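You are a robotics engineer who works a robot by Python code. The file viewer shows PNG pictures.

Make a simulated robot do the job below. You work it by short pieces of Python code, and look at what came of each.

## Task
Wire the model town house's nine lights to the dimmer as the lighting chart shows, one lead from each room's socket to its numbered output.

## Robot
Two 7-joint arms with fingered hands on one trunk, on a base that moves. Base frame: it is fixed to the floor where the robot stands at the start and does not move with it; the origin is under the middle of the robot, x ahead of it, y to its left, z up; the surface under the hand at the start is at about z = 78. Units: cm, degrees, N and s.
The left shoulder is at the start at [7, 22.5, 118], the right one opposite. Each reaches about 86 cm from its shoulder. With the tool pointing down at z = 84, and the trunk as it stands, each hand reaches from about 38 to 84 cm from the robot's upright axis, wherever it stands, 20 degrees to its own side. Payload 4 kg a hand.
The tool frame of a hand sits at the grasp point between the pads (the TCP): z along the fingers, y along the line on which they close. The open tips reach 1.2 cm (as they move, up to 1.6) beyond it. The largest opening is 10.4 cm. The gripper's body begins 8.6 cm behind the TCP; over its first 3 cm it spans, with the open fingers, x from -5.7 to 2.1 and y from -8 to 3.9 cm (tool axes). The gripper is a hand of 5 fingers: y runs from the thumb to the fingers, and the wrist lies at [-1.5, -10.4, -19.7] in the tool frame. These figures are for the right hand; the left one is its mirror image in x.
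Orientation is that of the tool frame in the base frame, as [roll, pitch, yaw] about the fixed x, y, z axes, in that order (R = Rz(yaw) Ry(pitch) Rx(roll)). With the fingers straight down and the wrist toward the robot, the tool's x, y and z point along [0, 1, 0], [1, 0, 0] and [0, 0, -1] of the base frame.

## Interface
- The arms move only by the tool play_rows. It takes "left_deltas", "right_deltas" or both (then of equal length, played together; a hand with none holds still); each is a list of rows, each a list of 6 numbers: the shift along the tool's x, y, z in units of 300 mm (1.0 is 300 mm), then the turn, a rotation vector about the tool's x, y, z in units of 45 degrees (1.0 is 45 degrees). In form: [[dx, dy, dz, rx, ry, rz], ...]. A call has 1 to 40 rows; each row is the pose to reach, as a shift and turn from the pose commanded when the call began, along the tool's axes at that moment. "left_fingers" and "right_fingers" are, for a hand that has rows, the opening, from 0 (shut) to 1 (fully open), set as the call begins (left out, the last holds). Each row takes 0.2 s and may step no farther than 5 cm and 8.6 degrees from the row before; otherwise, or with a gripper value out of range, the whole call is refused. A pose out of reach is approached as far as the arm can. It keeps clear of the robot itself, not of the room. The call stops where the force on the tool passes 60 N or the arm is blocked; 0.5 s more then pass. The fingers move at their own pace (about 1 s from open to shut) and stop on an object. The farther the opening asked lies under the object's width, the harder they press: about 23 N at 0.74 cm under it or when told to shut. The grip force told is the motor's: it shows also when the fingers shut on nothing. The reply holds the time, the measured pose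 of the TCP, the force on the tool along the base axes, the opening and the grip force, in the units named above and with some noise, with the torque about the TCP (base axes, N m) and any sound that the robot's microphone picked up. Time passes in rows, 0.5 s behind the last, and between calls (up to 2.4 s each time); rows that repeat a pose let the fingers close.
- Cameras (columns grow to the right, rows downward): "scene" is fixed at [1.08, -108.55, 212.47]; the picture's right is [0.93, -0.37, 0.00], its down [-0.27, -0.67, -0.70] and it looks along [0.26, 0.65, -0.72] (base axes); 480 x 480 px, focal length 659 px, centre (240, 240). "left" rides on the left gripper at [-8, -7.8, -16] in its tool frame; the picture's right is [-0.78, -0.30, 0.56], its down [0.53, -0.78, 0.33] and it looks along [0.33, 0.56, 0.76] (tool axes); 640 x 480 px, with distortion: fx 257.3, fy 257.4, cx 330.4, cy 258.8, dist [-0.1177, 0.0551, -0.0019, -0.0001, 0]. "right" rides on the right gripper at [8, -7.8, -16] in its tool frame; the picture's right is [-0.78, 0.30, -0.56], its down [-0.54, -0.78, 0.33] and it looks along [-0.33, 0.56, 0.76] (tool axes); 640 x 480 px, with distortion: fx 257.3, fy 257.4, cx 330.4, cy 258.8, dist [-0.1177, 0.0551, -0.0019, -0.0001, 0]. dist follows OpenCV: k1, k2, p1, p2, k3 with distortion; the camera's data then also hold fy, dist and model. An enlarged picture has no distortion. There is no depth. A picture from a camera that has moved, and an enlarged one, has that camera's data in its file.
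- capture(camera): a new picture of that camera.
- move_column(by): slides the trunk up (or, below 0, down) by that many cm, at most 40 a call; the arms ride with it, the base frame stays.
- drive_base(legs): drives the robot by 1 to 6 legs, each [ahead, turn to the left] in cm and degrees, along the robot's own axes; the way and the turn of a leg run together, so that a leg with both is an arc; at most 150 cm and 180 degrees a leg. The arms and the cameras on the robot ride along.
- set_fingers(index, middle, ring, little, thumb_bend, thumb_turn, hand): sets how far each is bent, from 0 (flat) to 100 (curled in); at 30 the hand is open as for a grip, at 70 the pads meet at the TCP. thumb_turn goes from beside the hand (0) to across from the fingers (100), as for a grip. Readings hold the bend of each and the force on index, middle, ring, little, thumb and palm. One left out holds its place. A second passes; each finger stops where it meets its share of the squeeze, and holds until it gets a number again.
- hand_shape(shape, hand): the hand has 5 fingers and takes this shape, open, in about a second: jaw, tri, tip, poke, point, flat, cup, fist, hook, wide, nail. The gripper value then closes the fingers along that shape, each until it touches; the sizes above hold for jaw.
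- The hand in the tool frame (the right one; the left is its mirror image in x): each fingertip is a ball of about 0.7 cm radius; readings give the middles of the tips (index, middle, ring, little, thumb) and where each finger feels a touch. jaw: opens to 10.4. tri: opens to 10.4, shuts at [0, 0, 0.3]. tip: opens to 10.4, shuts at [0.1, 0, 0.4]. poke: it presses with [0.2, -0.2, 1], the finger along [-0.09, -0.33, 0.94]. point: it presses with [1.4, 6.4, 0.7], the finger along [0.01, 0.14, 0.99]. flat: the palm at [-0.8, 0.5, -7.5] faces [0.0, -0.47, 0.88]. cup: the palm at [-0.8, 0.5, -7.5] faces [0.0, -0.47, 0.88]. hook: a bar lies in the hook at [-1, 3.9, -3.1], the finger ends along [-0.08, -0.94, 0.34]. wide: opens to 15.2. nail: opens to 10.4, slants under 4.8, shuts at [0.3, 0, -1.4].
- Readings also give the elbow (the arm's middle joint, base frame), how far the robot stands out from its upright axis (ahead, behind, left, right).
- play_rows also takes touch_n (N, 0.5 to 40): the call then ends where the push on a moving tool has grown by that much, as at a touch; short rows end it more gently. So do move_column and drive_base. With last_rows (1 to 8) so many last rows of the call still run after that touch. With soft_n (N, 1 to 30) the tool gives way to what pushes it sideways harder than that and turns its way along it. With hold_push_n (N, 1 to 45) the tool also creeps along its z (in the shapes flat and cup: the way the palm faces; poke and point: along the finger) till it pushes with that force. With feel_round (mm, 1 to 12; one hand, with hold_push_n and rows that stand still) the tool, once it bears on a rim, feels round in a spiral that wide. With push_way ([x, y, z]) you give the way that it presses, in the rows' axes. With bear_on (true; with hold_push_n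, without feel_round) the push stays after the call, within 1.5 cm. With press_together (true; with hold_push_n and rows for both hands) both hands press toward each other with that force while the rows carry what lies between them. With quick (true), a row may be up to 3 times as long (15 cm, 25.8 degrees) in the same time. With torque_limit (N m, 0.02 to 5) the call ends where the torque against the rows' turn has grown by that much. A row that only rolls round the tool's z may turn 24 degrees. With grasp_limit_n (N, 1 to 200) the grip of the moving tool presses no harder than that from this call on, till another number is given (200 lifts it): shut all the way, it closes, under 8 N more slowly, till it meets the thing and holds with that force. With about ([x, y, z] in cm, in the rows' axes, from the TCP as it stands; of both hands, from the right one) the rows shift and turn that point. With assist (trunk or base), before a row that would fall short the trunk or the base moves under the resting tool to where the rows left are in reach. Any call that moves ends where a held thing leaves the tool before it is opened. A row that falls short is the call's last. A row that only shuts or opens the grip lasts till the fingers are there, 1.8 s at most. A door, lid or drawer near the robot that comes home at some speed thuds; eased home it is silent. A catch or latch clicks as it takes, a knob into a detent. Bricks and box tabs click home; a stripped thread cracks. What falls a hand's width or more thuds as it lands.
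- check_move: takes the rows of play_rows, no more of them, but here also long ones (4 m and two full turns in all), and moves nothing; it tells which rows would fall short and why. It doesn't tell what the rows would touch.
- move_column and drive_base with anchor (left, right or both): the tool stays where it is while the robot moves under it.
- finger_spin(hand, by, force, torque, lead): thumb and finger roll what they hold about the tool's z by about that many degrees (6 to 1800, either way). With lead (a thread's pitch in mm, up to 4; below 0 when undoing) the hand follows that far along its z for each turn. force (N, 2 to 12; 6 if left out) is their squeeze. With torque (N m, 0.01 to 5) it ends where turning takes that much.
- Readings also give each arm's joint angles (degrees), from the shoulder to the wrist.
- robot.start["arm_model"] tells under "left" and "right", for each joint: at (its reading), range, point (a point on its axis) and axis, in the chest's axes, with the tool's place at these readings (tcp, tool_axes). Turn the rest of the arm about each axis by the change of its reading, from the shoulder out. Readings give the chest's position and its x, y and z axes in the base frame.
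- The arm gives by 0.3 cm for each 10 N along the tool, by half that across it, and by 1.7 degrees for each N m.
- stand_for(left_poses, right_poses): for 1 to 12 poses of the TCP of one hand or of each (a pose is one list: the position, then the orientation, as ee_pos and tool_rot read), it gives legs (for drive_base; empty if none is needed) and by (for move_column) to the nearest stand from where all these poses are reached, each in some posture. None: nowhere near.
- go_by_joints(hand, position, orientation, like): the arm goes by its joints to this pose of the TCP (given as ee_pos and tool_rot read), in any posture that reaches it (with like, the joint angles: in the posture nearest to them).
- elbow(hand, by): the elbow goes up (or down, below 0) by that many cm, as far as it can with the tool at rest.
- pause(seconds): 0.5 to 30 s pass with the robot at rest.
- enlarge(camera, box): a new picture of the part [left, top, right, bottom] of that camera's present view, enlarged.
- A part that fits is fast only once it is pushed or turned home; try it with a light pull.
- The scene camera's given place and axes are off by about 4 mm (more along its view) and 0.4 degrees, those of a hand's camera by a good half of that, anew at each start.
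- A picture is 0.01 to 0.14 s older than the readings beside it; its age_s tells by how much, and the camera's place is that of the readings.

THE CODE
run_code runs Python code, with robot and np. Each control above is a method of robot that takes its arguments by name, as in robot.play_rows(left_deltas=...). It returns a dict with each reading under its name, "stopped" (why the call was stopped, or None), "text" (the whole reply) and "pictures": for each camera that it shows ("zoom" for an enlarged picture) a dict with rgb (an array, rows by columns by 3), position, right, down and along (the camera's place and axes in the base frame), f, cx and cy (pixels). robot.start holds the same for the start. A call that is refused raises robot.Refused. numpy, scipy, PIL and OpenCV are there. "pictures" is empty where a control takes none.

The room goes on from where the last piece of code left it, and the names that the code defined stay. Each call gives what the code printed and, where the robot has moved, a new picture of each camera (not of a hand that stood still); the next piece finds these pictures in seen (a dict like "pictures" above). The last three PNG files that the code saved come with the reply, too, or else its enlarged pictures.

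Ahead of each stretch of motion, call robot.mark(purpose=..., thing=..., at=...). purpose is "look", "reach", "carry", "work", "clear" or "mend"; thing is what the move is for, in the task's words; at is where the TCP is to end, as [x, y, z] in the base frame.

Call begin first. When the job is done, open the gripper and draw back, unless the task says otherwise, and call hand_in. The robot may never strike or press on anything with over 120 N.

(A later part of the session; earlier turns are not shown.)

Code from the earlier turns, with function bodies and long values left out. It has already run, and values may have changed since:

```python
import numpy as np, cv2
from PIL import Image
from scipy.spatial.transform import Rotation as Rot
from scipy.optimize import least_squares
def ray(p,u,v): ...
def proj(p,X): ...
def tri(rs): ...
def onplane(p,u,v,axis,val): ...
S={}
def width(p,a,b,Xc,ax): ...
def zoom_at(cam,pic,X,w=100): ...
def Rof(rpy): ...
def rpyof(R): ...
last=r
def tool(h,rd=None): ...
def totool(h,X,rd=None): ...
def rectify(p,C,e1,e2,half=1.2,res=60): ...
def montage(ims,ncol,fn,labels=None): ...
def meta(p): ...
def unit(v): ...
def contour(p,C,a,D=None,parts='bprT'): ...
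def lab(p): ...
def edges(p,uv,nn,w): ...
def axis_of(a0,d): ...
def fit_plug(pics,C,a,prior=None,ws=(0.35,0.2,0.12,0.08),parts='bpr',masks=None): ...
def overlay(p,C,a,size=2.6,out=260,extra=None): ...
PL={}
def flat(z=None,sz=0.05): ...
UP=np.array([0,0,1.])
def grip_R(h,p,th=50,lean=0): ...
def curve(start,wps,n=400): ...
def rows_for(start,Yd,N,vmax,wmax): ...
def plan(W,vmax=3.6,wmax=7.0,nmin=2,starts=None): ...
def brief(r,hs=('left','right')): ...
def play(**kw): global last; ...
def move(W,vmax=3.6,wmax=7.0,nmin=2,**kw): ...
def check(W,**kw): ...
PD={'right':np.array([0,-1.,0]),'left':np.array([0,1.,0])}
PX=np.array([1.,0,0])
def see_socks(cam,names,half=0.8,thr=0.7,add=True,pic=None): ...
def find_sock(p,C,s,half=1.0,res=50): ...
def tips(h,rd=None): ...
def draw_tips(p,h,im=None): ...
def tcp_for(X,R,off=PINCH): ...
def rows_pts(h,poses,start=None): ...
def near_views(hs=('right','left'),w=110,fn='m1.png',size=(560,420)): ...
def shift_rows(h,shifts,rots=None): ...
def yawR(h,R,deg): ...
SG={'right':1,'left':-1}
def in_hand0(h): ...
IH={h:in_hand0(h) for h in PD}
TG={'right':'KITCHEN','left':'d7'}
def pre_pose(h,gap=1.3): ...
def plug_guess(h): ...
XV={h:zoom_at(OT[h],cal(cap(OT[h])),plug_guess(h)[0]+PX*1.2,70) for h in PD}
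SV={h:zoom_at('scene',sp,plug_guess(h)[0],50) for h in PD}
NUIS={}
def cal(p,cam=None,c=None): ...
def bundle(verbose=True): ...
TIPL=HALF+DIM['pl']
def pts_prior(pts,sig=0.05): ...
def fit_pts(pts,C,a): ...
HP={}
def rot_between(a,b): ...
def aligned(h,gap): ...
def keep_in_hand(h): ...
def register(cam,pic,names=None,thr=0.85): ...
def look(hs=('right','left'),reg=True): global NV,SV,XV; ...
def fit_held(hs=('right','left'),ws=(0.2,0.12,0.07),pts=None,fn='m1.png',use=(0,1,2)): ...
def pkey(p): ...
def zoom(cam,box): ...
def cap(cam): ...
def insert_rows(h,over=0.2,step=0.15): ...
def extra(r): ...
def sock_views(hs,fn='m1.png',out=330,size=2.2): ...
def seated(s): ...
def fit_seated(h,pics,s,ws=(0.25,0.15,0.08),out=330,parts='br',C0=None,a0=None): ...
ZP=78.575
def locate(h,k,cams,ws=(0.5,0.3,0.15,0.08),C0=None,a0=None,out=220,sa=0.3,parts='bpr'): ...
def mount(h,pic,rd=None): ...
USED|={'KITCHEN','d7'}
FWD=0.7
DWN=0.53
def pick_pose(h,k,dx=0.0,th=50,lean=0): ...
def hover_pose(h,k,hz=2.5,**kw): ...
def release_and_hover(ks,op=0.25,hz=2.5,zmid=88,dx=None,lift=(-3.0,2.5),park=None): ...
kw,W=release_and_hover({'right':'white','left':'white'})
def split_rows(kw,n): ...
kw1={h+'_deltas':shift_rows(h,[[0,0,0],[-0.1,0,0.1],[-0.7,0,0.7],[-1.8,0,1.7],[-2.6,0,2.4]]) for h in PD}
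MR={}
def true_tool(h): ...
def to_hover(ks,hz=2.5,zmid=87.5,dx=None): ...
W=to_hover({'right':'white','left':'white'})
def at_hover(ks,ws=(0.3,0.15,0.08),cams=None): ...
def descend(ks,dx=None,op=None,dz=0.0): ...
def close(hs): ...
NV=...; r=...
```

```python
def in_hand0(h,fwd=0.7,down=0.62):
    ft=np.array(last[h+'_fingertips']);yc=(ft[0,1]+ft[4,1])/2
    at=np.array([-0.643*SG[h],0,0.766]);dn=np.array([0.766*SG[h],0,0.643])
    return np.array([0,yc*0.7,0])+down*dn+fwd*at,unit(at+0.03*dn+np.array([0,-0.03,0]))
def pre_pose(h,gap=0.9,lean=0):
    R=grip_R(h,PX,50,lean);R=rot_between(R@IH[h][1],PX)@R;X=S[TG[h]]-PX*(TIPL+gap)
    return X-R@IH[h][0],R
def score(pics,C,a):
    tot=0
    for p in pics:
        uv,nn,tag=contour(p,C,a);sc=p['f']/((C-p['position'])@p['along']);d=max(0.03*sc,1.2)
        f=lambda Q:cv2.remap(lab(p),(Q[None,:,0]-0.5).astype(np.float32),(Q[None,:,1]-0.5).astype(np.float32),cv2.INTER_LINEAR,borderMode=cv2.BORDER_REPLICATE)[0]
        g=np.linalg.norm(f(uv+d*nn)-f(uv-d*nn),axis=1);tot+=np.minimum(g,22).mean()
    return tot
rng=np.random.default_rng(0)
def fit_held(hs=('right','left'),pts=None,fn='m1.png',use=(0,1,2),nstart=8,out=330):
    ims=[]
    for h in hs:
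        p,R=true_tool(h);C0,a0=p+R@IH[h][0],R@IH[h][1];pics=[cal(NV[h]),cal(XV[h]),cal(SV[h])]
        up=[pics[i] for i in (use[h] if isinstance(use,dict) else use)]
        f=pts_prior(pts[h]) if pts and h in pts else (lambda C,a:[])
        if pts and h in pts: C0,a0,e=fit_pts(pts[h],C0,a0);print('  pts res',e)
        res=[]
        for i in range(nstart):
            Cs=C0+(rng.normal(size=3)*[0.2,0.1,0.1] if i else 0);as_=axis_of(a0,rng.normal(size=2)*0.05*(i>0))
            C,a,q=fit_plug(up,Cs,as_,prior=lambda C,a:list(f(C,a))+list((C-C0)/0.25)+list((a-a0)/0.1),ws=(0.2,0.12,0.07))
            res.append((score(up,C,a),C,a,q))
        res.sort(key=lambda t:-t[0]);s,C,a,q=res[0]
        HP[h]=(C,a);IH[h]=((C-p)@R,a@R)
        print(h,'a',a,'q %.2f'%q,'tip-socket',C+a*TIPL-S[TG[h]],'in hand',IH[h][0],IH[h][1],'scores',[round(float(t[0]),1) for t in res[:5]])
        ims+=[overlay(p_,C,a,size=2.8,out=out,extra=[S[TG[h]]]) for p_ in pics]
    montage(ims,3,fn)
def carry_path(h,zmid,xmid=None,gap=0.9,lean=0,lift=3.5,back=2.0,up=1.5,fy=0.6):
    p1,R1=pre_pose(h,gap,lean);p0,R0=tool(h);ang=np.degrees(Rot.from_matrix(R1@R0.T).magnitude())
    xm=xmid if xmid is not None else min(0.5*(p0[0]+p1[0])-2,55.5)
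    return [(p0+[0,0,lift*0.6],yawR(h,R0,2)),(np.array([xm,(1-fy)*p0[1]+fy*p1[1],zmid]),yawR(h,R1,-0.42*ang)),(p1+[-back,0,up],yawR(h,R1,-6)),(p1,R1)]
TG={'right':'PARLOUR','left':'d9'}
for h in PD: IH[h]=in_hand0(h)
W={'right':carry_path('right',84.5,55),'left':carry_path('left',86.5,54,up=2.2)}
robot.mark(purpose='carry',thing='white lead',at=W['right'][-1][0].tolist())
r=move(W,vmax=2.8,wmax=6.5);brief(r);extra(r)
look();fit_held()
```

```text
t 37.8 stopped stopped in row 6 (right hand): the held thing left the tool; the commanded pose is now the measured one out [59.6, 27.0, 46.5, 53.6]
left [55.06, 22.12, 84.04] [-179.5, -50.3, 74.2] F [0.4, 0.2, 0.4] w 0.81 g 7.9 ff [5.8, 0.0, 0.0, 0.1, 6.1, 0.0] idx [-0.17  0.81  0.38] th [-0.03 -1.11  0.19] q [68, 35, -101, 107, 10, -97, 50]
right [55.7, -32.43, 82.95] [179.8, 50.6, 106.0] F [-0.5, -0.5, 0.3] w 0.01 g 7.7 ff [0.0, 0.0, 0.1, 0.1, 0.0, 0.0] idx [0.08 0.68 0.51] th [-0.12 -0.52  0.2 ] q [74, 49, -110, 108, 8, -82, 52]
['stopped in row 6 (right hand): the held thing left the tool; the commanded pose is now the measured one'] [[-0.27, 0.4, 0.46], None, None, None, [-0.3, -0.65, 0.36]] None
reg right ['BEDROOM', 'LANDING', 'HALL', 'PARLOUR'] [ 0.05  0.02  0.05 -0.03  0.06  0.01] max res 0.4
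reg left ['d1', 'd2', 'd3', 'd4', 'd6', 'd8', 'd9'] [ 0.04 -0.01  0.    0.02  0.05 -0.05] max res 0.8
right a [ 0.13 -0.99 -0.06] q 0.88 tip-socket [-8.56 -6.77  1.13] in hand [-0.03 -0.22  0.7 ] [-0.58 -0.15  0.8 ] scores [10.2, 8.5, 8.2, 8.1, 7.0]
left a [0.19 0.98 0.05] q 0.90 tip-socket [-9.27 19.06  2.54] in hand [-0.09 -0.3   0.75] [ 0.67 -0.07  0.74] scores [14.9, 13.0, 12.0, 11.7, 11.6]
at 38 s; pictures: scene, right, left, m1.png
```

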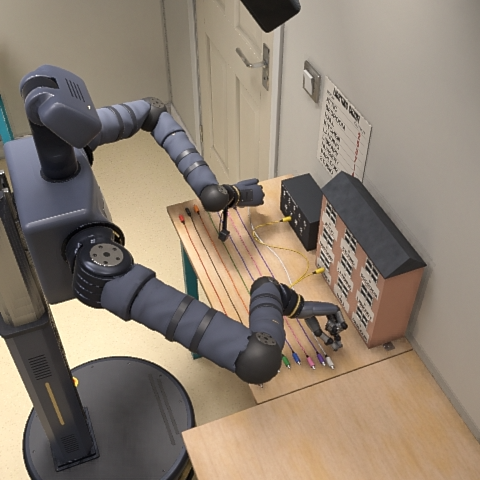

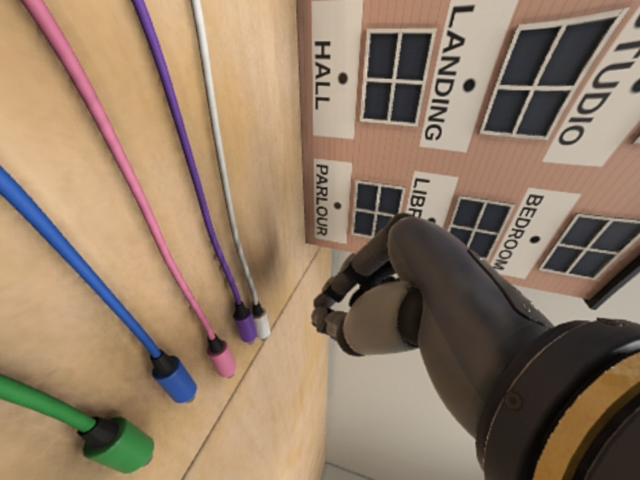

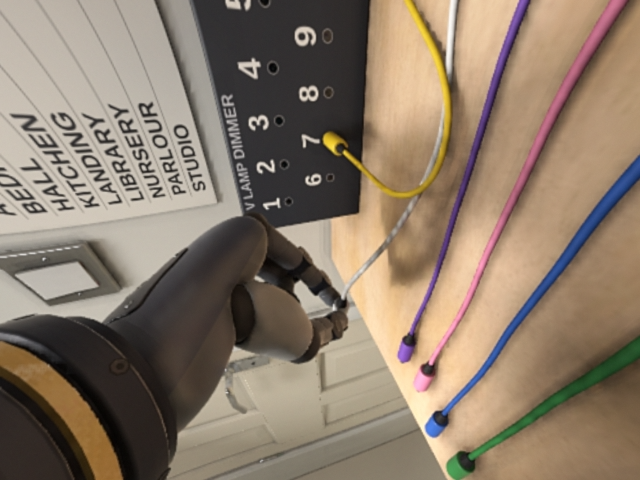

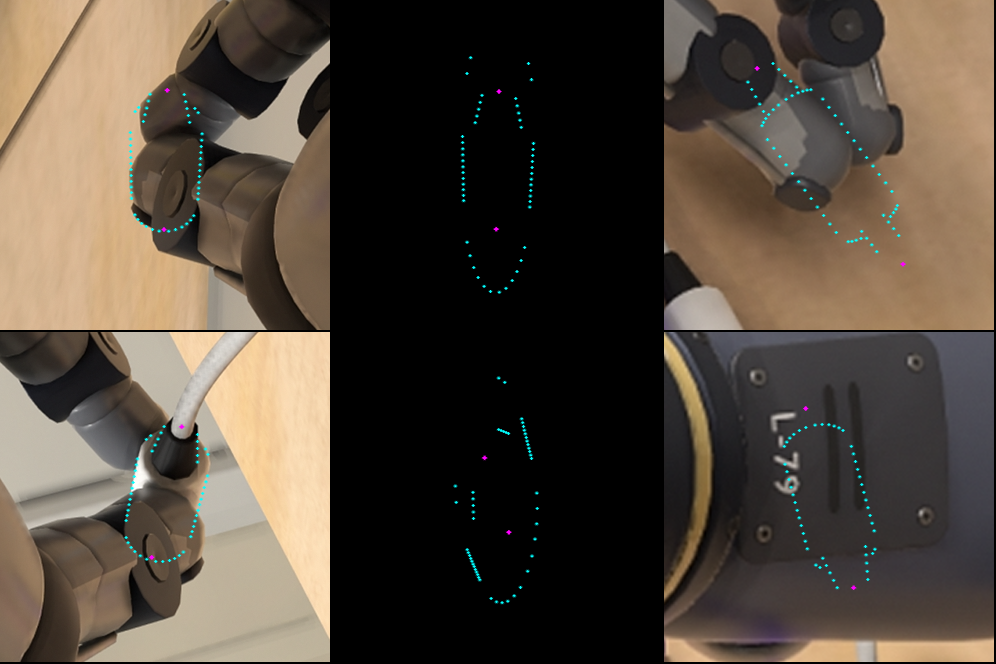

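```python
Cw=onplane(cal(cap('scene')),329.5,362,2,ZP);print(Cw)
ims=locate('right','white',['right','scene'],C0=Cw,out=330)+locate('right','purple',['right','scene'],ws=(0.3,0.15,0.08),out=330)
montage(ims,4,'m1.png')
a=zoom('scene',[230,200,370,380])
Image.fromarray(a['rgb']).save('m2.png')
```

```text
[ 53.57 -33.71  78.57]
right white [ 53.57 -33.8   78.6 ] [-0.01 -1.   -0.  ] moved [-0.   -0.09  0.03] q 0.94
right purple [ 52.04 -32.17  78.58] [ 0. -1. -0.] moved [0.01 0.   0.  ] q 1.00
at 38 s; pictures: m1.png, m2.png
```

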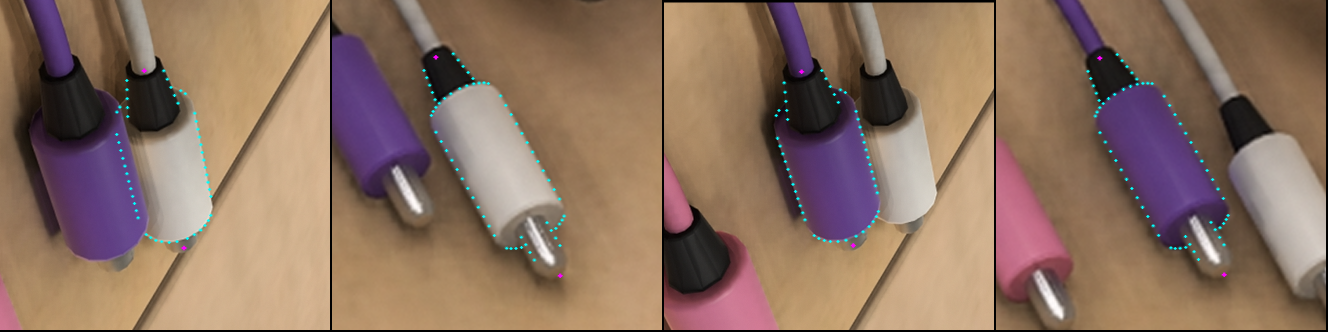

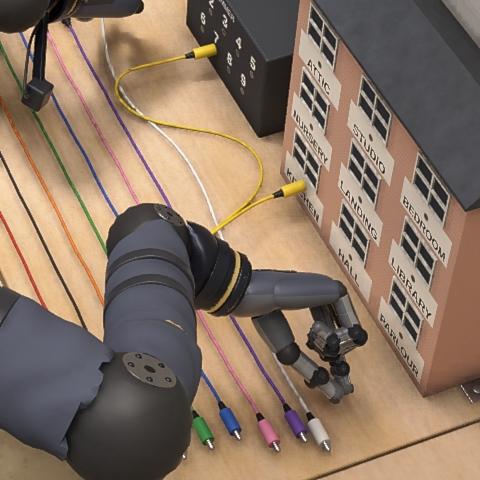

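```python
robot.mark(purpose='mend',thing='white lead',at=[56.1,-33.15,79.0])
st={h:true_tool(h) for h in PD}
Rr=grip_R('right',PD['right']);yr=-33.8+0.62
def thumb_at(x,z): return (np.array([x+2.1,yr,z+0.2]),Rr)
pl,Rl=st['left'];al=Rl@np.array([0.643,0,0.766]);Rl2=grip_R('left',unit([0.12,1,0]))
pl2=np.array([55.3,23.2,79.35])
W={'right':[thumb_at(52.8,81.0),thumb_at(52.8,79.72)],'left':[(pl2+[0,0,1.2],Rl2),(pl2,Rl2)]}
r=play(**plan(W,vmax=0.5,wmax=3.5,starts=st),right_fingers=0.26,touch_n=4);brief(r);extra(r)
for h in PD: register(h,cap(h));print(true_tool(h)[0],W[h][-1][0])
NV=near_views(size=(480,360))
```

```text
t 40.9 stopped None out [59.5, 27.0, 44.4, 50.4]
left [55.5, 23.05, 79.41] [179.7, -49.9, 83.2] F [0.4, -0.6, 1.1] w 0.73 g 8.1 ff [5.7, 0.0, 0.0, 0.0, 5.6, 0.0] idx [-0.05  0.76  0.41] th [ 0.   -1.09  0.25] q [63, 30, -100, 96, 9, -97, 55]
right [54.87, -33.17, 80.0] [-179.7, 50.3, 90.1] F [0.0, -0.5, 0.0] w 2.75 g 0.1 ff [0.0, 0.0, 0.0, 0.0, 0.0, 0.0] idx [0.04 2.09 0.41] th [ 0.03 -2.08  0.3 ] q [68, 42, -105, 98, 14, -92, 59]
[] [[-0.26, 0.4, 0.49], None, None, None, [-0.33, -0.59, 0.43]] None
reg right ['BEDROOM', 'LIBRARY', 'HALL', 'PARLOUR'] [ 0.05 -0.03 -0.03  0.02 -0.02  0.01] max res 0.3
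[ 54.86 -33.14  79.94] [ 54.9  -33.18  79.92]
reg left ['d1', 'd2', 'd3', 'd4', 'd6', 'd8'] [ 0.05 -0.01  0.05  0.    0.03 -0.  ] max res 0.6
[55.45 23.26 79.3 ] [55.3  23.2  79.35]
at 41 s; pictures: scene, right, left, m1.png
```

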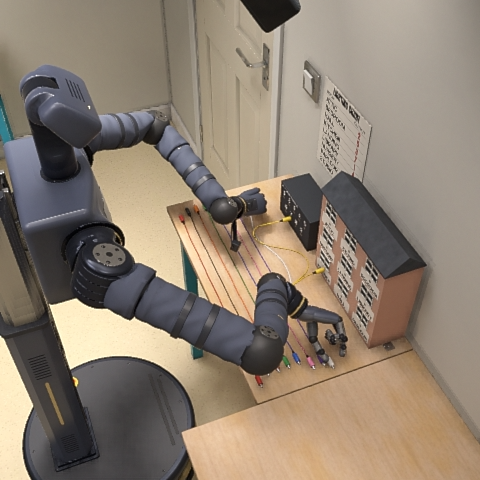

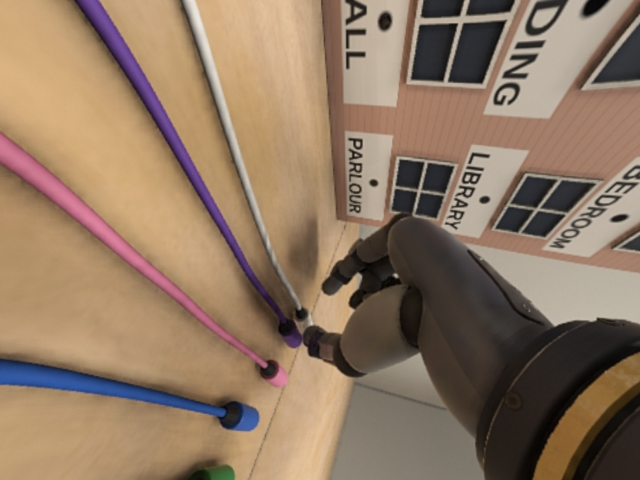

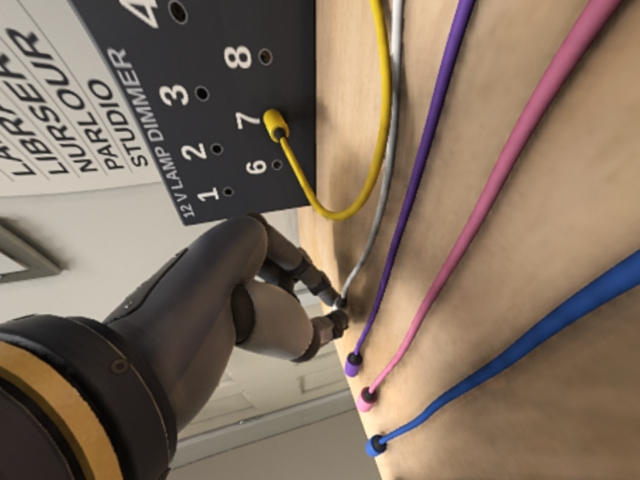

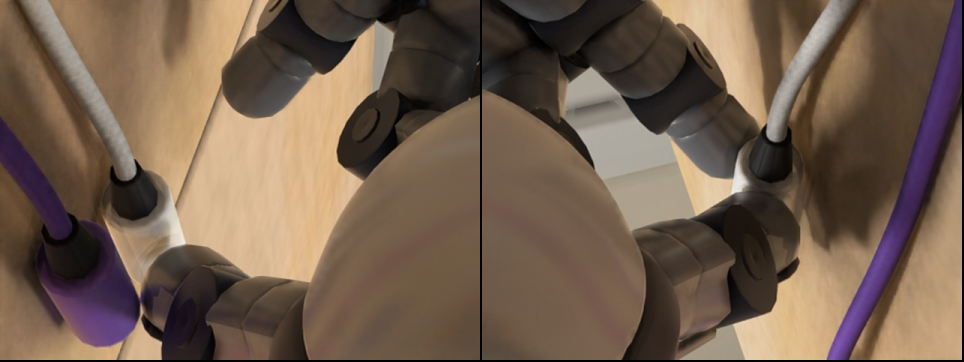

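```python
st={h:true_tool(h) for h in PD}
pl,Rl=st['left']
rr=rows_pts('right',[thumb_at(*q) for q in [(52.85,79.62),(53.05,79.55),(53.35,79.5),(53.65,79.35),(53.9,79.15),(54.05,78.95),(54.1,78.8),(54.1,78.72)]],st['right'])
rl=rows_pts('left',[(np.array([pl[0],pl[1]+0.1*min(i/3,1),z]),Rl) for i,z in enumerate([79.3,79.3,79.25,79.17,79.09,79.02,78.96,78.92])],st['left'])
r=play(right_deltas=rr,left_deltas=rl,left_fingers=0.2,touch_n=5);brief(r);extra(r)
for h in PD: register(h,cap(h));print(true_tool(h)[0])
NV=near_views(size=(480,360))
```

```text
t 42.7 stopped stopped in row 7 (right hand): the force on the tool changed by as much as was asked; the commanded pose now lies on the row's line, as far along as the tool got out [60.6, 27.0, 44.5, 50.0]
left [55.34, 23.25, 79.39] [179.7, -49.9, 83.2] F [-0.2, 0.3, -0.3] w 2.21 g 0.0 ff [0.0, 0.0, 0.0, 0.0, 0.0, 0.1] idx [-0.03  1.76  0.43] th [-0.09 -1.81  0.21] q [63, 30, -100, 96, 9, -97, 55]
right [56.03, -32.95, 79.83] [-179.8, 49.8, 90.5] F [-1.2, 0.3, 4.6] w 2.59 g 0.0 ff [0.1, 0.0, 0.1, 0.0, 4.7, 0.0] idx [0.04 2.09 0.41] th [-0.19 -2.19  0.28] q [68, 41, -104, 96, 14, -90, 58]
["stopped in row 7 (right hand): the force on the tool changed by as much as was asked; the commanded pose now lies on the row's line, as far along as the tool got"] None [None, None, None, None, [0.31, -1.94, 0.66]]
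reg right ['LIBRARY', 'HALL', 'PARLOUR'] [ 0.08 -0.01  0.    0.    0.02  0.01] max res 0.3
[ 55.97 -33.08  79.7 ]
reg left ['d1', 'd2', 'd3', 'd4', 'd6', 'd8'] [ 0.07  0.04 -0.    0.    0.06 -0.04] max res 0.9
[55.35 23.34 79.17]
at 43 s; pictures: scene, right, left, m1.png
```

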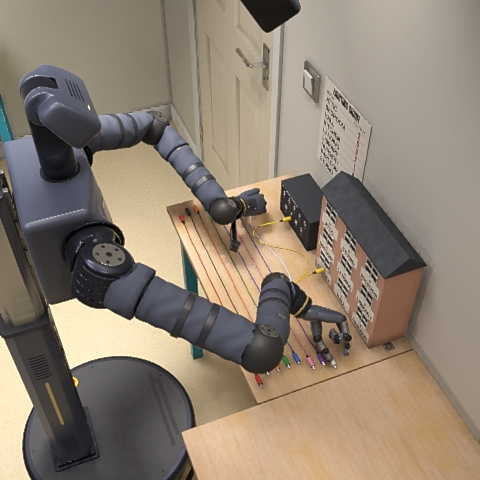

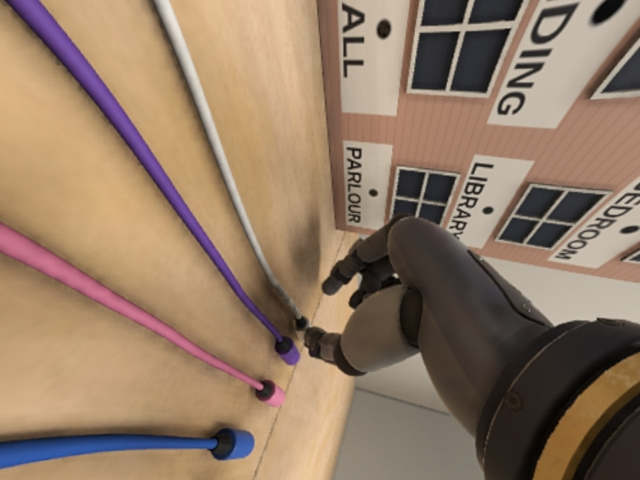

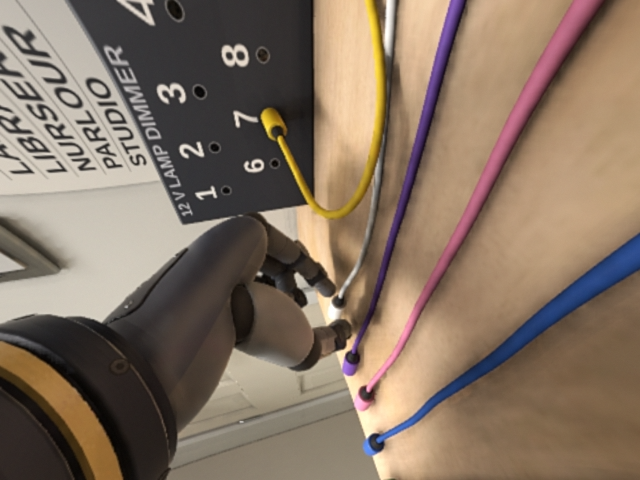

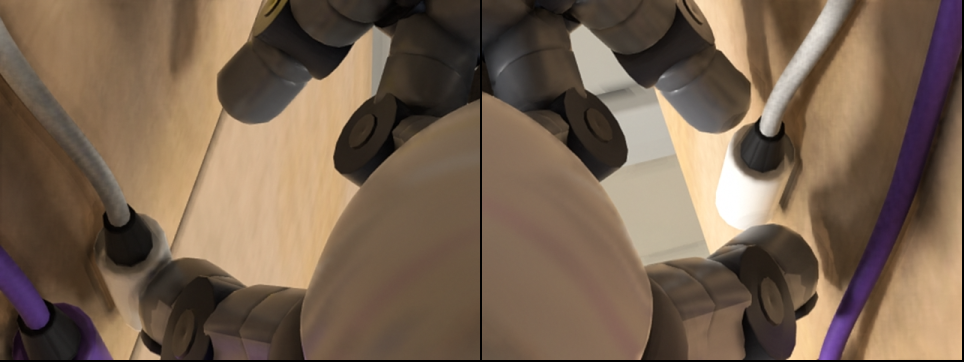

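```python
ims=locate('right','white',['right','scene'],C0=[54.3,-33.8,ZP],ws=(0.3,0.15,0.08),out=300)+locate('right','purple',['scene'],ws=(0.3,0.15,0.08),out=300)+locate('left','white',['left'],C0=[55.45,24.1,ZP],a0=np.array([0.12,1,0]),out=300)
montage(ims,4,'m1.png');print(tips('right')[[0,4]],true_tool('left')[0],pick_pose('left','white')[0])
```

```text
right white [ 54.21 -33.78  78.57] [ 0.08 -0.99 -0.11] moved [-0.09  0.02 -0.  ] q 0.83
right purple [ 52.04 -32.17  78.57] [ 0.01 -1.    0.  ] moved [-0.  0. -0.] q 1.00
left white [55.68 24.08 78.64] [ 0.21  0.98 -0.  ] moved [ 0.23 -0.02  0.06] q 0.95
[[ 58.12 -33.22  79.53]
 [ 53.84 -33.3   79.8 ]] [55.35 23.34 79.17] [55.53 23.39 79.11]
at 43 s; pictures: m1.png
```

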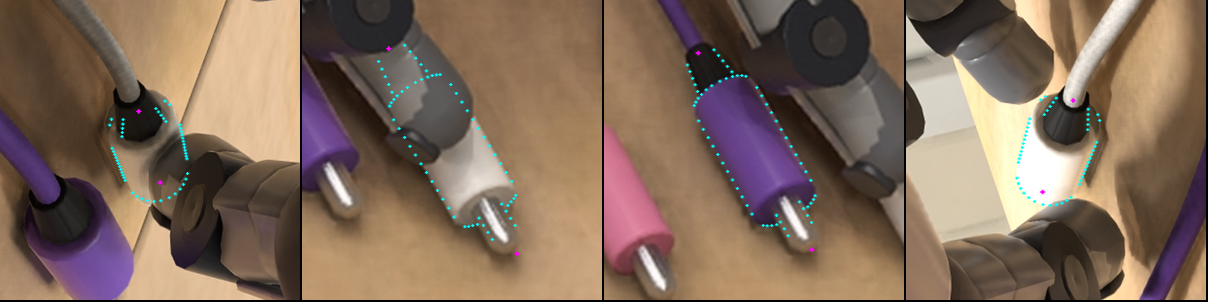

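```python
st={h:true_tool(h) for h in PD};st['right']=(st['right'][0]+[0.04,0,-0.12],st['right'][1])
pl,Rl=st['left'];pt,Rt=pick_pose('left','white');Rt=grip_R('left',unit([0.17,1,0]))
rr=rows_pts('right',[thumb_at(*q) for q in [(53.8,79.9),(53.4,79.9),(53.12,79.7),(53.12,79.4),(53.18,79.15),(53.3,78.95),(53.42,78.82),(53.5,78.72)]],st['right'])
rl=rows_pts('left',[(np.array([*(pl[:2]+(pt[:2]-pl[:2])*min((i+1)/3,1)),z]),Rt) for i,z in enumerate([79.17,79.15,79.12,79.08,79.04,79.0,78.96,78.92])],st['left'])
r=play(right_deltas=rr,left_deltas=rl,touch_n=7);brief(r);extra(r)
for h in PD: register(h,cap(h));print(true_tool(h)[0])
NV=near_views(size=(480,360))
```

```text
t 45.0 stopped None out [60.3, 27.0, 44.9, 49.9]
left [55.59, 23.21, 78.98] [-179.6, -50.0, 80.0] F [-0.3, -0.3, 0.7] w 2.0 g 0.0 ff [0.1, 0.0, 0.1, 0.0, 1.1, 0.1] idx [-0.02  1.75  0.49] th [ 0.03 -1.77  0.22] q [63, 31, -100, 96, 8, -94, 54]
right [55.64, -33.23, 79.07] [179.7, 50.3, 89.8] F [-0.3, 0.4, 2.6] w 2.78 g 0.2 ff [1.6, 0.1, 0.1, 0.0, 1.1, 0.0] idx [-0.12  1.98  0.36] th [ 0.03 -2.2   0.35] q [67, 40, -104, 95, 12, -91, 59]
[] [None, None, None, None, [-0.31, -2.06, 1.3]] [[0.34, 2.19, 1.15], None, None, None, [0.33, -2.37, 1.19]]
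reg right ['LIBRARY', 'HALL', 'PARLOUR'] [-0.08  0.01  0.03 -0.   -0.02  0.01] max res 0.2
[ 55.62 -33.23  78.96]
reg left ['d1', 'd2', 'd3', 'd4', 'd6', 'd8'] [-0.01  0.03  0.05  0.02  0.09 -0.1 ] max res 0.6
[55.62 23.31 78.91]
at 45 s; pictures: scene, right, m1.png
```

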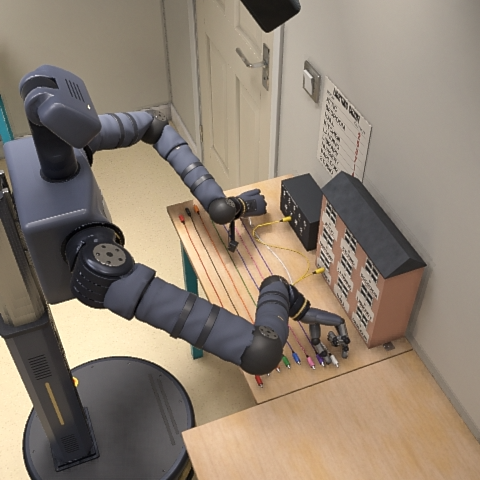

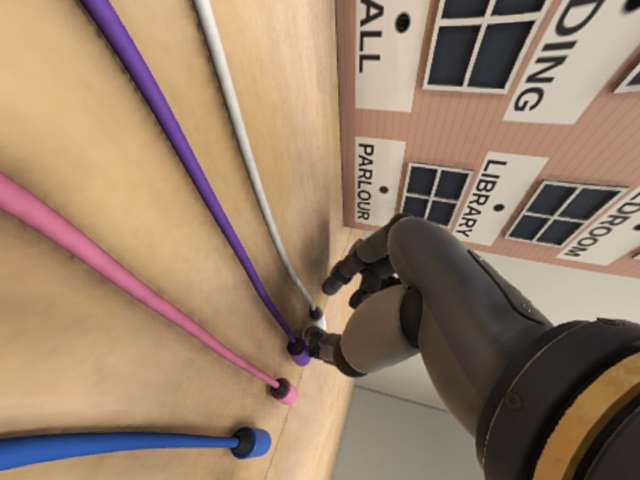

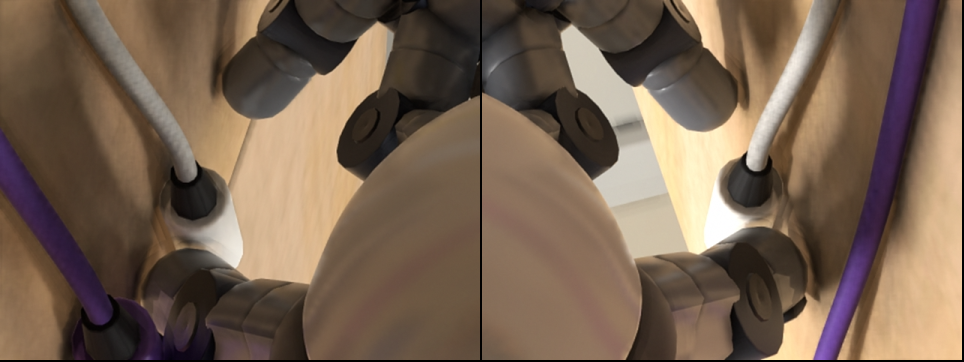

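```python
def coords(h,C,a):
    p,R=true_tool(h);c=(C-p)@R;at=np.array([-0.643*SG[h],0,0.766]);dn=np.array([0.766*SG[h],0,0.643]);b=a@R
    return 'fwd %.2f side %.2f down %.2f yaw %.1f pitch %.1f'%(c@at,c[1],c@dn,np.degrees(b[1]),np.degrees(b@dn))
ims=locate('right','white',['right','scene'],C0=[54.85,-33.8,ZP],a0=PD['right'],ws=(0.3,0.15,0.08),out=300,sa=0.08)+locate('left','white',['left'],C0=[55.5,24.1,ZP],ws=(0.3,0.15,0.08),out=300,sa=0.08)
montage(ims,4,'m1.png')
for h in PD: print(coords(h,*PL[h,'white']))
```

```text
right white [ 54.78 -33.75  78.6 ] [ 0.04 -1.   -0.  ] moved [-0.07  0.05  0.02] q 0.95
left white [57.87 27.75 77.71] [ 0.28  0.96 -0.  ] moved [ 2.37  3.65 -0.87] q 0.82
fwd 0.52 side -0.84 down 0.36 yaw 2.4 pitch 0.3
fwd 4.75 side 1.49 down 1.20 yaw 6.7 pitch 0.1
at 45 s; pictures: m1.png
```

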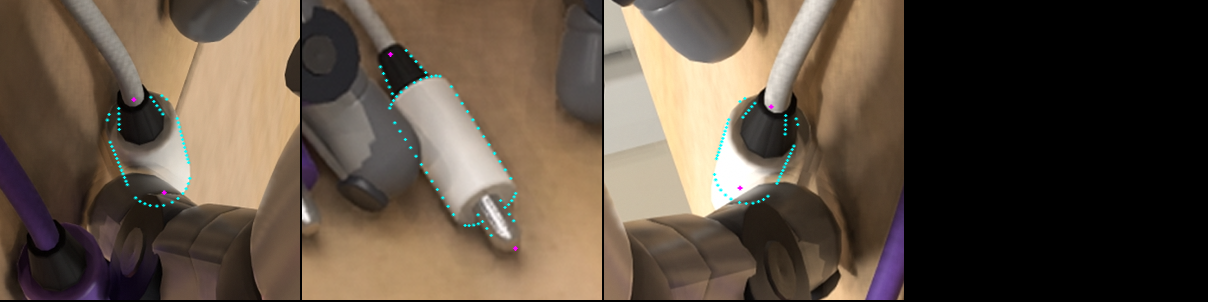

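```python
def fit_plug(pics,C,a,prior=None,ws=(0.35,0.2,0.12,0.08),parts='bpr',masks=None):
    C=np.array(C,float);a=unit(a)
    for w in ws:
        data=[];fs=max(w/0.1,1)
        for ip,p in enumerate(pics):
            sc=p['f']/((C-p['position'])@p['along'])
            uv,nn,tag=contour(p,C,a,parts=parts);E,ok=edges(p,uv,nn,max(w*sc,2.5))
            data.append((p,E,ok,sc,len(uv)))
        def eres(x):
            C2=C+x[:3];a2=axis_of(a,x[3:]);out=[]
            for p,E,ok,sc,n in data:
                uv,nn,tag=contour(p,C2,a2,parts=parts)
                out.append((((uv-E)*nn).sum(1)/sc/0.03)[ok] if len(uv)==n else np.ones(ok.sum())*1.5)
            return np.concatenate(out),C2,a2
        def res(x):
            e,C2,a2=eres(x);e=np.sign(e)*fs*np.sqrt(np.log1p((e/fs)**2))*0.6
            return np.concatenate([e,x[:3]/0.5,x[3:]/0.3]+([np.array(prior(C2,a2))] if prior else []))
        sol=least_squares(res,np.zeros(5),max_nfev=12)
        e=eres(sol.x)[0];C=C+sol.x[:3];a=axis_of(a,sol.x[3:])
    return C,a,float(np.mean(np.abs(e)<1.5))
ims=locate('left','white',['left'],C0=[55.4,24.1,ZP],a0=np.array([0.2,1,0]),ws=(0.3,0.15,0.08),out=300,sa=0.08);print(coords('left',*PL['left','white']))
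robot.mark(purpose='mend',thing='white lead',at=tool('right')[0].tolist())
r=play(right_deltas=shift_rows('right',[[x,0.05,-0.03] for x in (-0.05,-0.2,-0.35,-0.5,-0.5)]),left_deltas=shift_rows('left',[[x,0,-0.08] for x in (0,-0.05,-0.1,-0.1,-0.1)]),left_fingers=0,right_fingers=0,grasp_limit_n=7);brief(r);extra(r)
NV=near_views(size=(480,360))
```

```text
left white [55.51 24.48 78.58] [0.2  0.98 0.  ] moved [0.11 0.38 0.01] q 0.92
fwd 1.14 side -0.30 down 0.33 yaw 2.1 pitch 0.0
t 46.6 stopped None out [59.3, 27.0, 44.9, 50.1]
left [55.56, 23.22, 79.02] [-180.0, -50.2, 80.4] F [1.4, -1.4, 3.7] w 0.59 g 6.9 ff [10.5, 0.1, 0.0, 0.0, 6.6, 0.0] idx [-0.07  1.09  0.46] th [-0.02 -0.88  0.36] q [63, 31, -100, 97, 8, -95, 54]
right [55.18, -33.19, 79.05] [179.3, 50.3, 89.5] F [-0.1, 0.5, 2.2] w 0.72 g 6.9 ff [9.0, 0.0, 0.0, 0.0, 6.3, 0.0] idx [0.07 1.06 0.47] th [-0.03 -1.19  0.33] q [66, 41, -104, 96, 12, -91, 59]
[] [[-0.19, 0.95, 0.78], None, None, None, [-0.12, -0.46, 0.44]] [[0.22, 0.69, 0.66], None, None, None, [0.17, -0.74, 0.41]]
at 47 s; pictures: scene, right, left, m1.png
```

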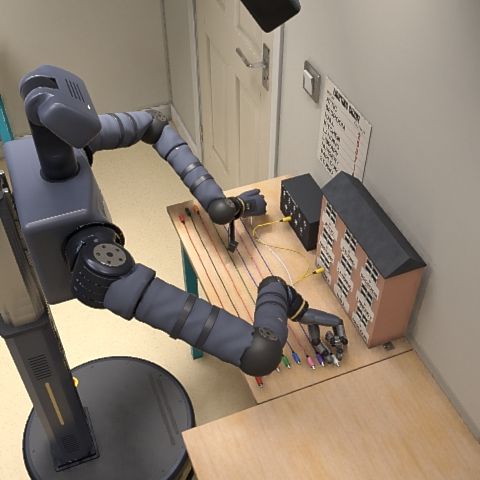

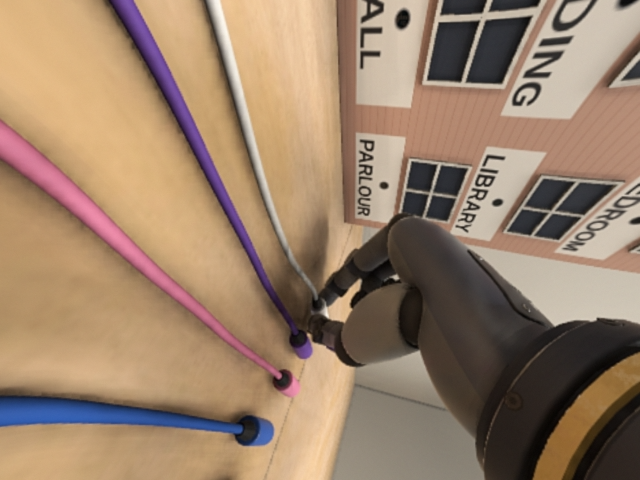

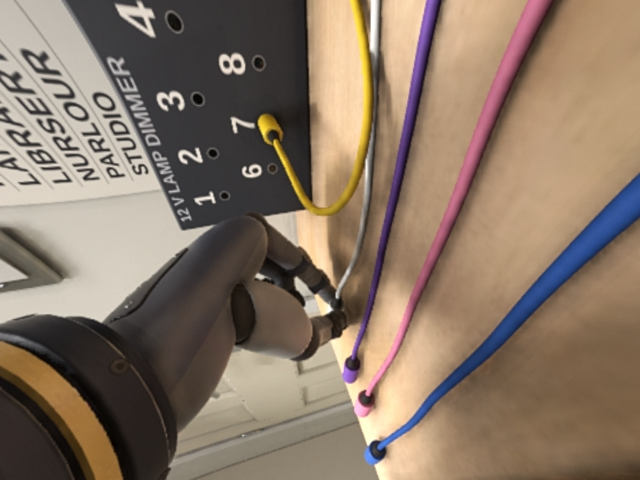

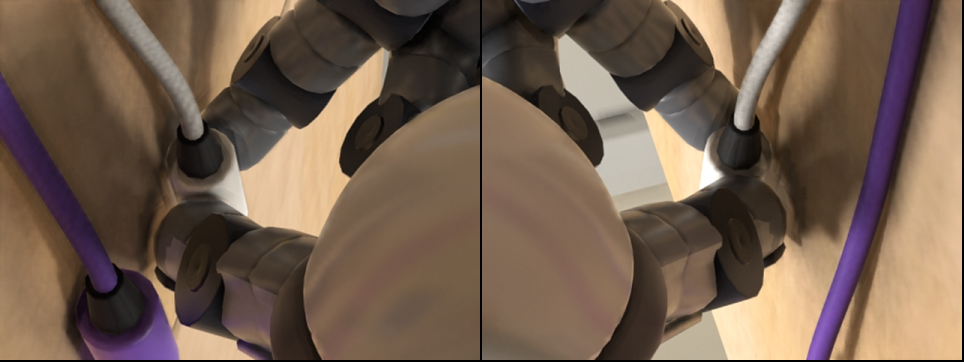

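```python
def grip_info(hs=('right','left')):
    for h in hs:
        ft=np.array(last[h+'_fingertips']);t=last.get(h+'_touch');at=np.array([-0.643*SG[h],0,0.766]);dn=np.array([0.766*SG[h],0,0.643])
        s='%s tips apart %.2f'%(h,ft[0,1]-ft[4,1])
        for i in (0,4):
            if t and t[i] is not None:
                n=np.array(t[i])-ft[i];s+=' | f%d N %.1f down %.0f fwd %.0f deg'%(i,last[h+'_finger forces'][i],np.degrees(np.arctan2(n@dn,abs(n[1]))),np.degrees(np.arctan2(n@at,abs(n[1]))))
        print(s)
def fit_own(h,p=None,fwd=0.7,down=0.45,nstart=5):
    pt,R=true_tool(h);c,a=in_hand0(h,fwd,down);C0,a0=pt+R@c,R@a;p=cal(p or NV[h]);res=[]
    for i in range(nstart):
        Cs=C0+a0*rng.normal()*0.3*(i>0);as_=axis_of(a0,rng.normal(size=2)*0.05*(i>0))
        C,a,q=fit_plug([p],Cs,as_,prior=lambda C,a:[((C-C0)@R[:,1])/0.06]+list((C-C0)/0.5)+list((a-a0)/0.08),ws=(0.25,0.12,0.07))
        res.append((score([p],C,a),C,a))
    res.sort(key=lambda t:-t[0]);s,C,a=res[0];IH[h]=((C-pt)@R,a@R);print(h,coords(h,C,a))
    return overlay(p,C,a,size=2.4,out=330)
robot.mark(purpose='carry',thing='white lead',at=(S['PARLOUR']-[3,0,0]).tolist())
r=play(**{h+'_deltas':shift_rows(h,[[0,0,z] for z in (0.3,0.9,1.6,2.2)]) for h in PD});brief(r);extra(r);grip_info()
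NV=near_views(size=(480,360));montage([fit_own(h) for h in PD],2,'m1.png')
```

```text
t 47.9 stopped None out [59.5, 27.0, 45.4, 50.7]
left [55.37, 23.19, 81.13] [-179.6, -50.0, 80.0] F [0.5, -0.1, 0.0] w 0.47 g 3.2 ff [3.2, 0.1, 0.0, 0.1, 3.2, 0.1] idx [-0.09  1.16  0.55] th [-0.01 -1.1   0.27] q [64, 32, -99, 100, 9, -96, 52]
right [55.16, -33.31, 81.16] [179.7, 50.1, 89.8] F [-0.9, 0.5, -1.0] w 0.66 g 2.9 ff [3.5, 0.1, 0.0, 0.0, 3.4, 0.0] idx [0.07 1.06 0.47] th [ 0.   -1.34  0.32] q [68, 42, -103, 99, 13, -93, 57]
[] [[-0.25, 0.66, 0.5], None, None, None, [-0.21, -0.54, 0.38]] [[0.06, 0.4, 0.48], None, None, None, [0.24, -0.7, 0.4]]
right tips apart 2.40 | f0 N 3.5 down -0 fwd 1 deg | f4 N 3.4 down 20 fwd -8 deg
left tips apart 2.26 | f0 N 3.2 down 10 fwd -16 deg | f4 N 3.2 down 22 fwd -5 deg
right fwd 0.58 side -0.12 down 0.46 yaw 1.5 pitch -2.3
left fwd 0.43 side 0.04 down 0.41 yaw -1.5 pitch 0.1
at 48 s; pictures: scene, right, left, m1.png
```

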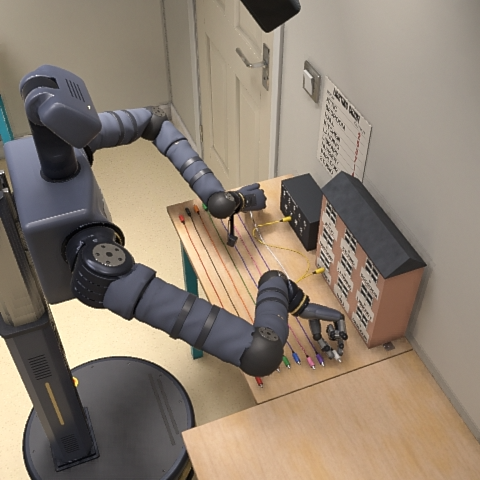

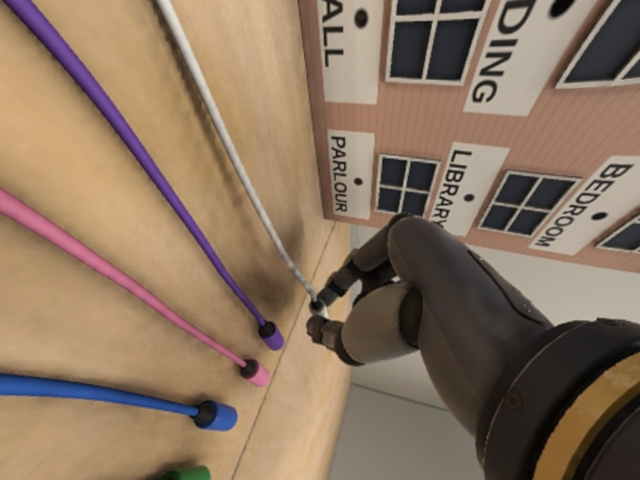

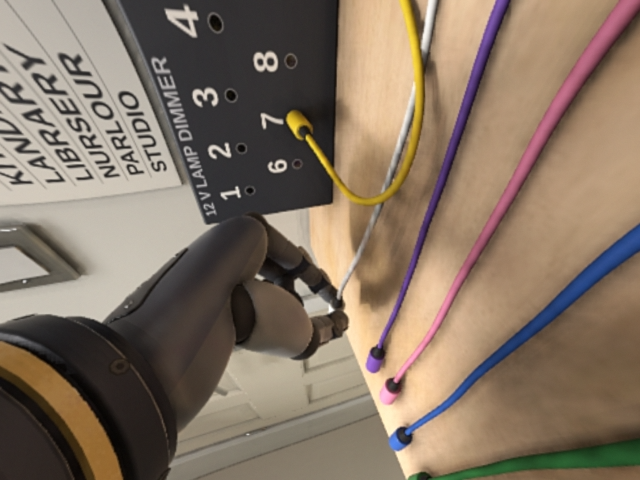

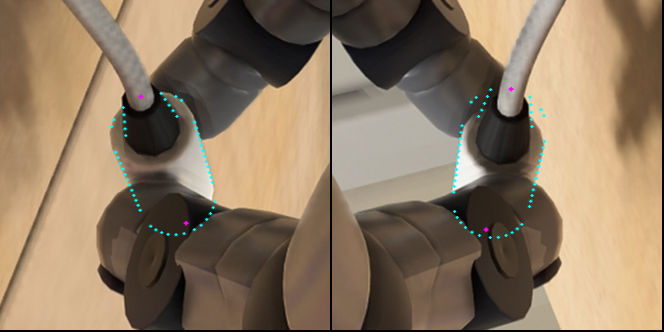

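```python
IH['right']=in_hand0('right',0.6,0.48);IH['left']=in_hand0('left',0.9,0.48)
W={'right':carry_path('right',84.0,55)[1:],'left':carry_path('left',86.5,54,up=2.2,lift=2.5)}
robot.mark(purpose='carry',thing='white lead',at=W['right'][-1][0].tolist())
r=move(W,vmax=2.6,wmax=6.0,grasp_limit_n=14);brief(r);extra(r);grip_info()
if r['stopped'] is None: look();fit_held()
```

```text
t 52.0 stopped None out [62.2, 27.0, 48.3, 57.3]
left [60.5, 5.99, 81.71] [-179.6, -51.8, -1.9] F [-0.6, -0.7, -0.8] w 0.36 g 6.5 ff [5.9, 0.1, 0.0, 0.0, 5.9, 0.1] idx [-0.16  1.09  0.54] th [ 0.03 -1.    0.29] q [74, 37, -111, 95, -7, -18, 25]
right [60.69, -28.29, 81.82] [180.0, 51.6, -178.6] F [-0.1, -0.4, 0.4] w 0.58 g 6.6 ff [5.5, 0.0, 0.0, 0.0, 5.5, 0.0] idx [0.2  0.89 0.4 ] th [ 0.05 -1.16  0.39] q [60, 63, -90, 88, -29, 14, 32]
[] [[-0.22, 0.64, 0.59], None, None, None, [-0.19, -0.51, 0.42]] [[0.18, 0.51, 0.52], None, None, None, [0.21, -0.73, 0.46]]
right tips apart 2.05 | f0 N 5.5 down 9 fwd 15 deg | f4 N 5.5 down 21 fwd -7 deg
left tips apart 2.09 | f0 N 5.9 down 10 fwd -0 deg | f4 N 5.9 down 27 fwd -5 deg
reg right ['d2', 'd3', 'd4', 'd5', 'd9', 'ATTIC', 'STUDIO', 'NURSERY', 'HALL'] [-0.01  0.04  0.05  0.05  0.03  0.  ] max res 0.4
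reg left ['d2', 'd3', 'd6', 'd8', 'ATTIC', 'STUDIO', 'BEDROOM', 'LANDING', 'LIBRARY', 'HALL', 'PARLOUR'] [-0.03  0.12  0.06  0.07  0.06  0.02] max res 0.7
right a [1.   0.03 0.04] q 0.91 tip-socket [-1.04  0.14 -0.07] in hand [ 0.09 -0.19  0.67] [-0.66  0.    0.76] scores [27.9, 27.8, 27.8, 21.1, 18.1]
left a [ 1.   -0.08  0.01] q 0.90 tip-socket [-0.5  -0.04 -0.16] in hand [0.26 0.13 1.12] [0.63 0.06 0.78] scores [29.3, 28.4, 27.0, 20.5, 19.5]
at 52 s; pictures: scene, right, left, m1.png
```

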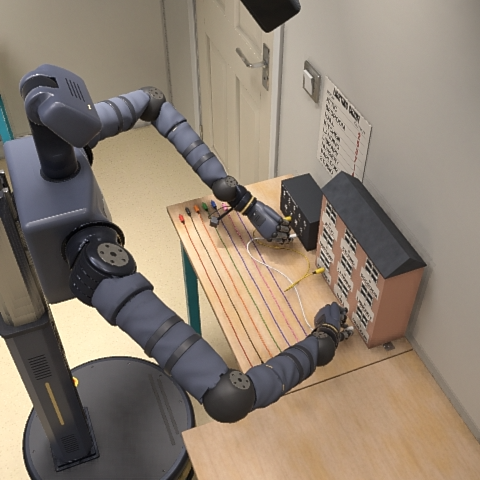

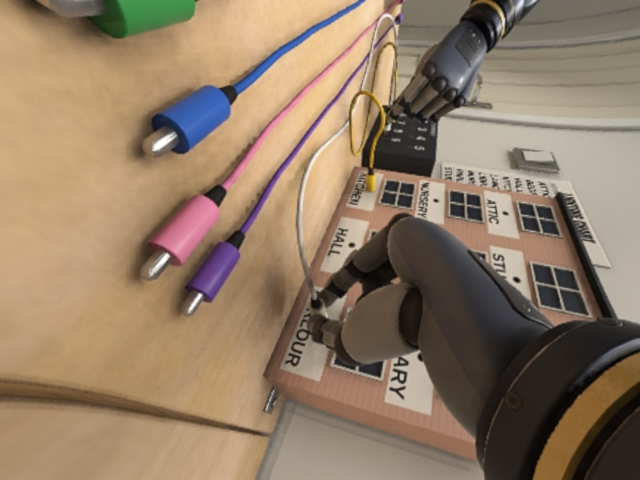

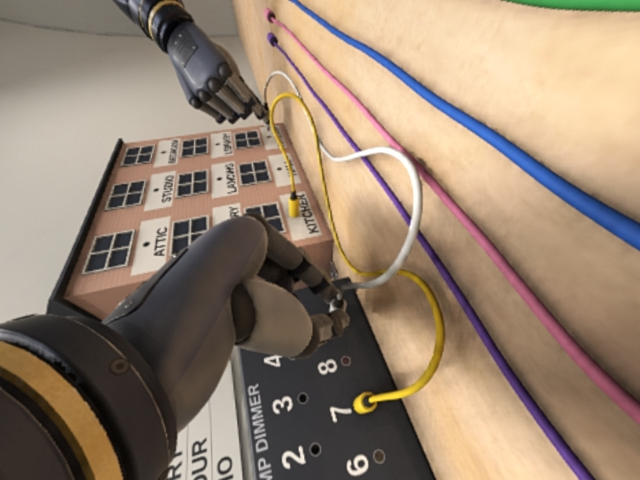

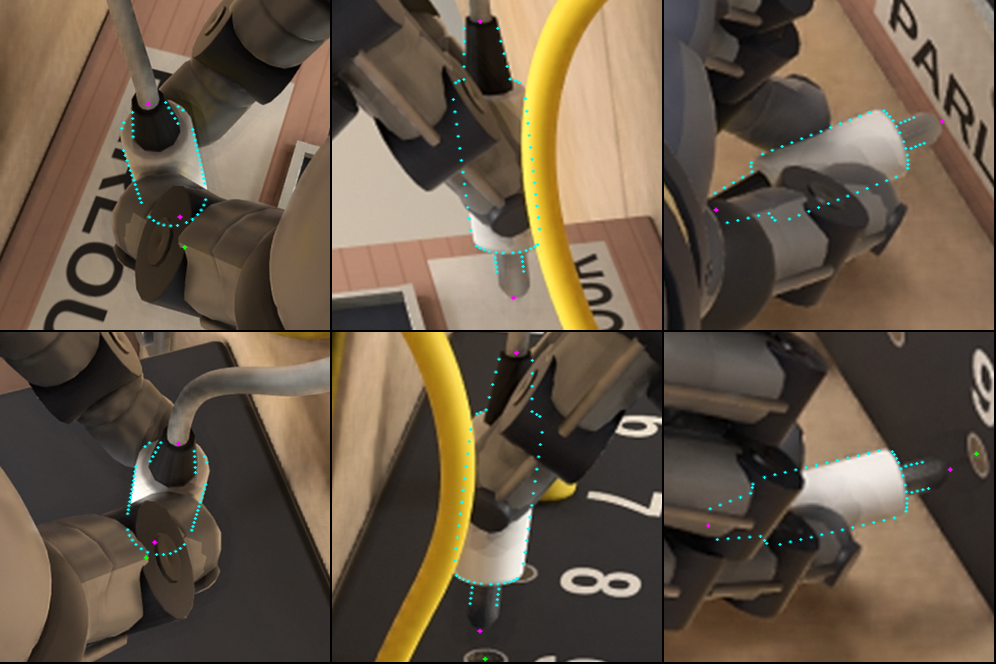

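```python
def insert(h,thing,over=0.95,touch=18):
    robot.mark(purpose='work',thing=thing,at=aligned(h,-1.0)[0].tolist())
    rows=insert_rows(h,over=over,step=0.22)
    r=play(**{h+'_deltas':rows},touch_n=touch,grasp_limit_n=18);brief(r,[h]);extra(r);grip_info([h])
    return 'snap' in r['text'] or 'click' in r['text']
ok1=insert('left','white lead into output 9')
ok2=ok1 and insert('right','white lead into PARLOUR socket')
print(ok1,ok2);sock_views(['right','left'],out=260)
```

```text
t 55.1 stopped None out [63.5, 27.0, 46.7, 57.4]
left [61.91, 5.41, 81.88] [-179.8, -50.6, 2.6] F [-16.6, 0.6, 0.6] w 0.53 g 18.1 ff [17.5, 0.0, 0.0, 0.0, 22.0, 0.0] idx [-0.24  0.98  0.35] th [-0.18 -0.89  0.16] q [77, 33, -113, 93, -4, -21, 28]
[] [[-0.22, 0.52, 0.53], None, None, None, [-0.31, -0.34, 0.43]] [[0.23, 0.51, 0.5], None, None, None, [0.2, -0.64, 0.42]]
left tips apart 1.87 | f0 N 17.5 down 12 fwd 18 deg | f4 N 22.0 down 26 fwd 13 deg
False False
at 55 s; pictures: scene, left, m1.png
```

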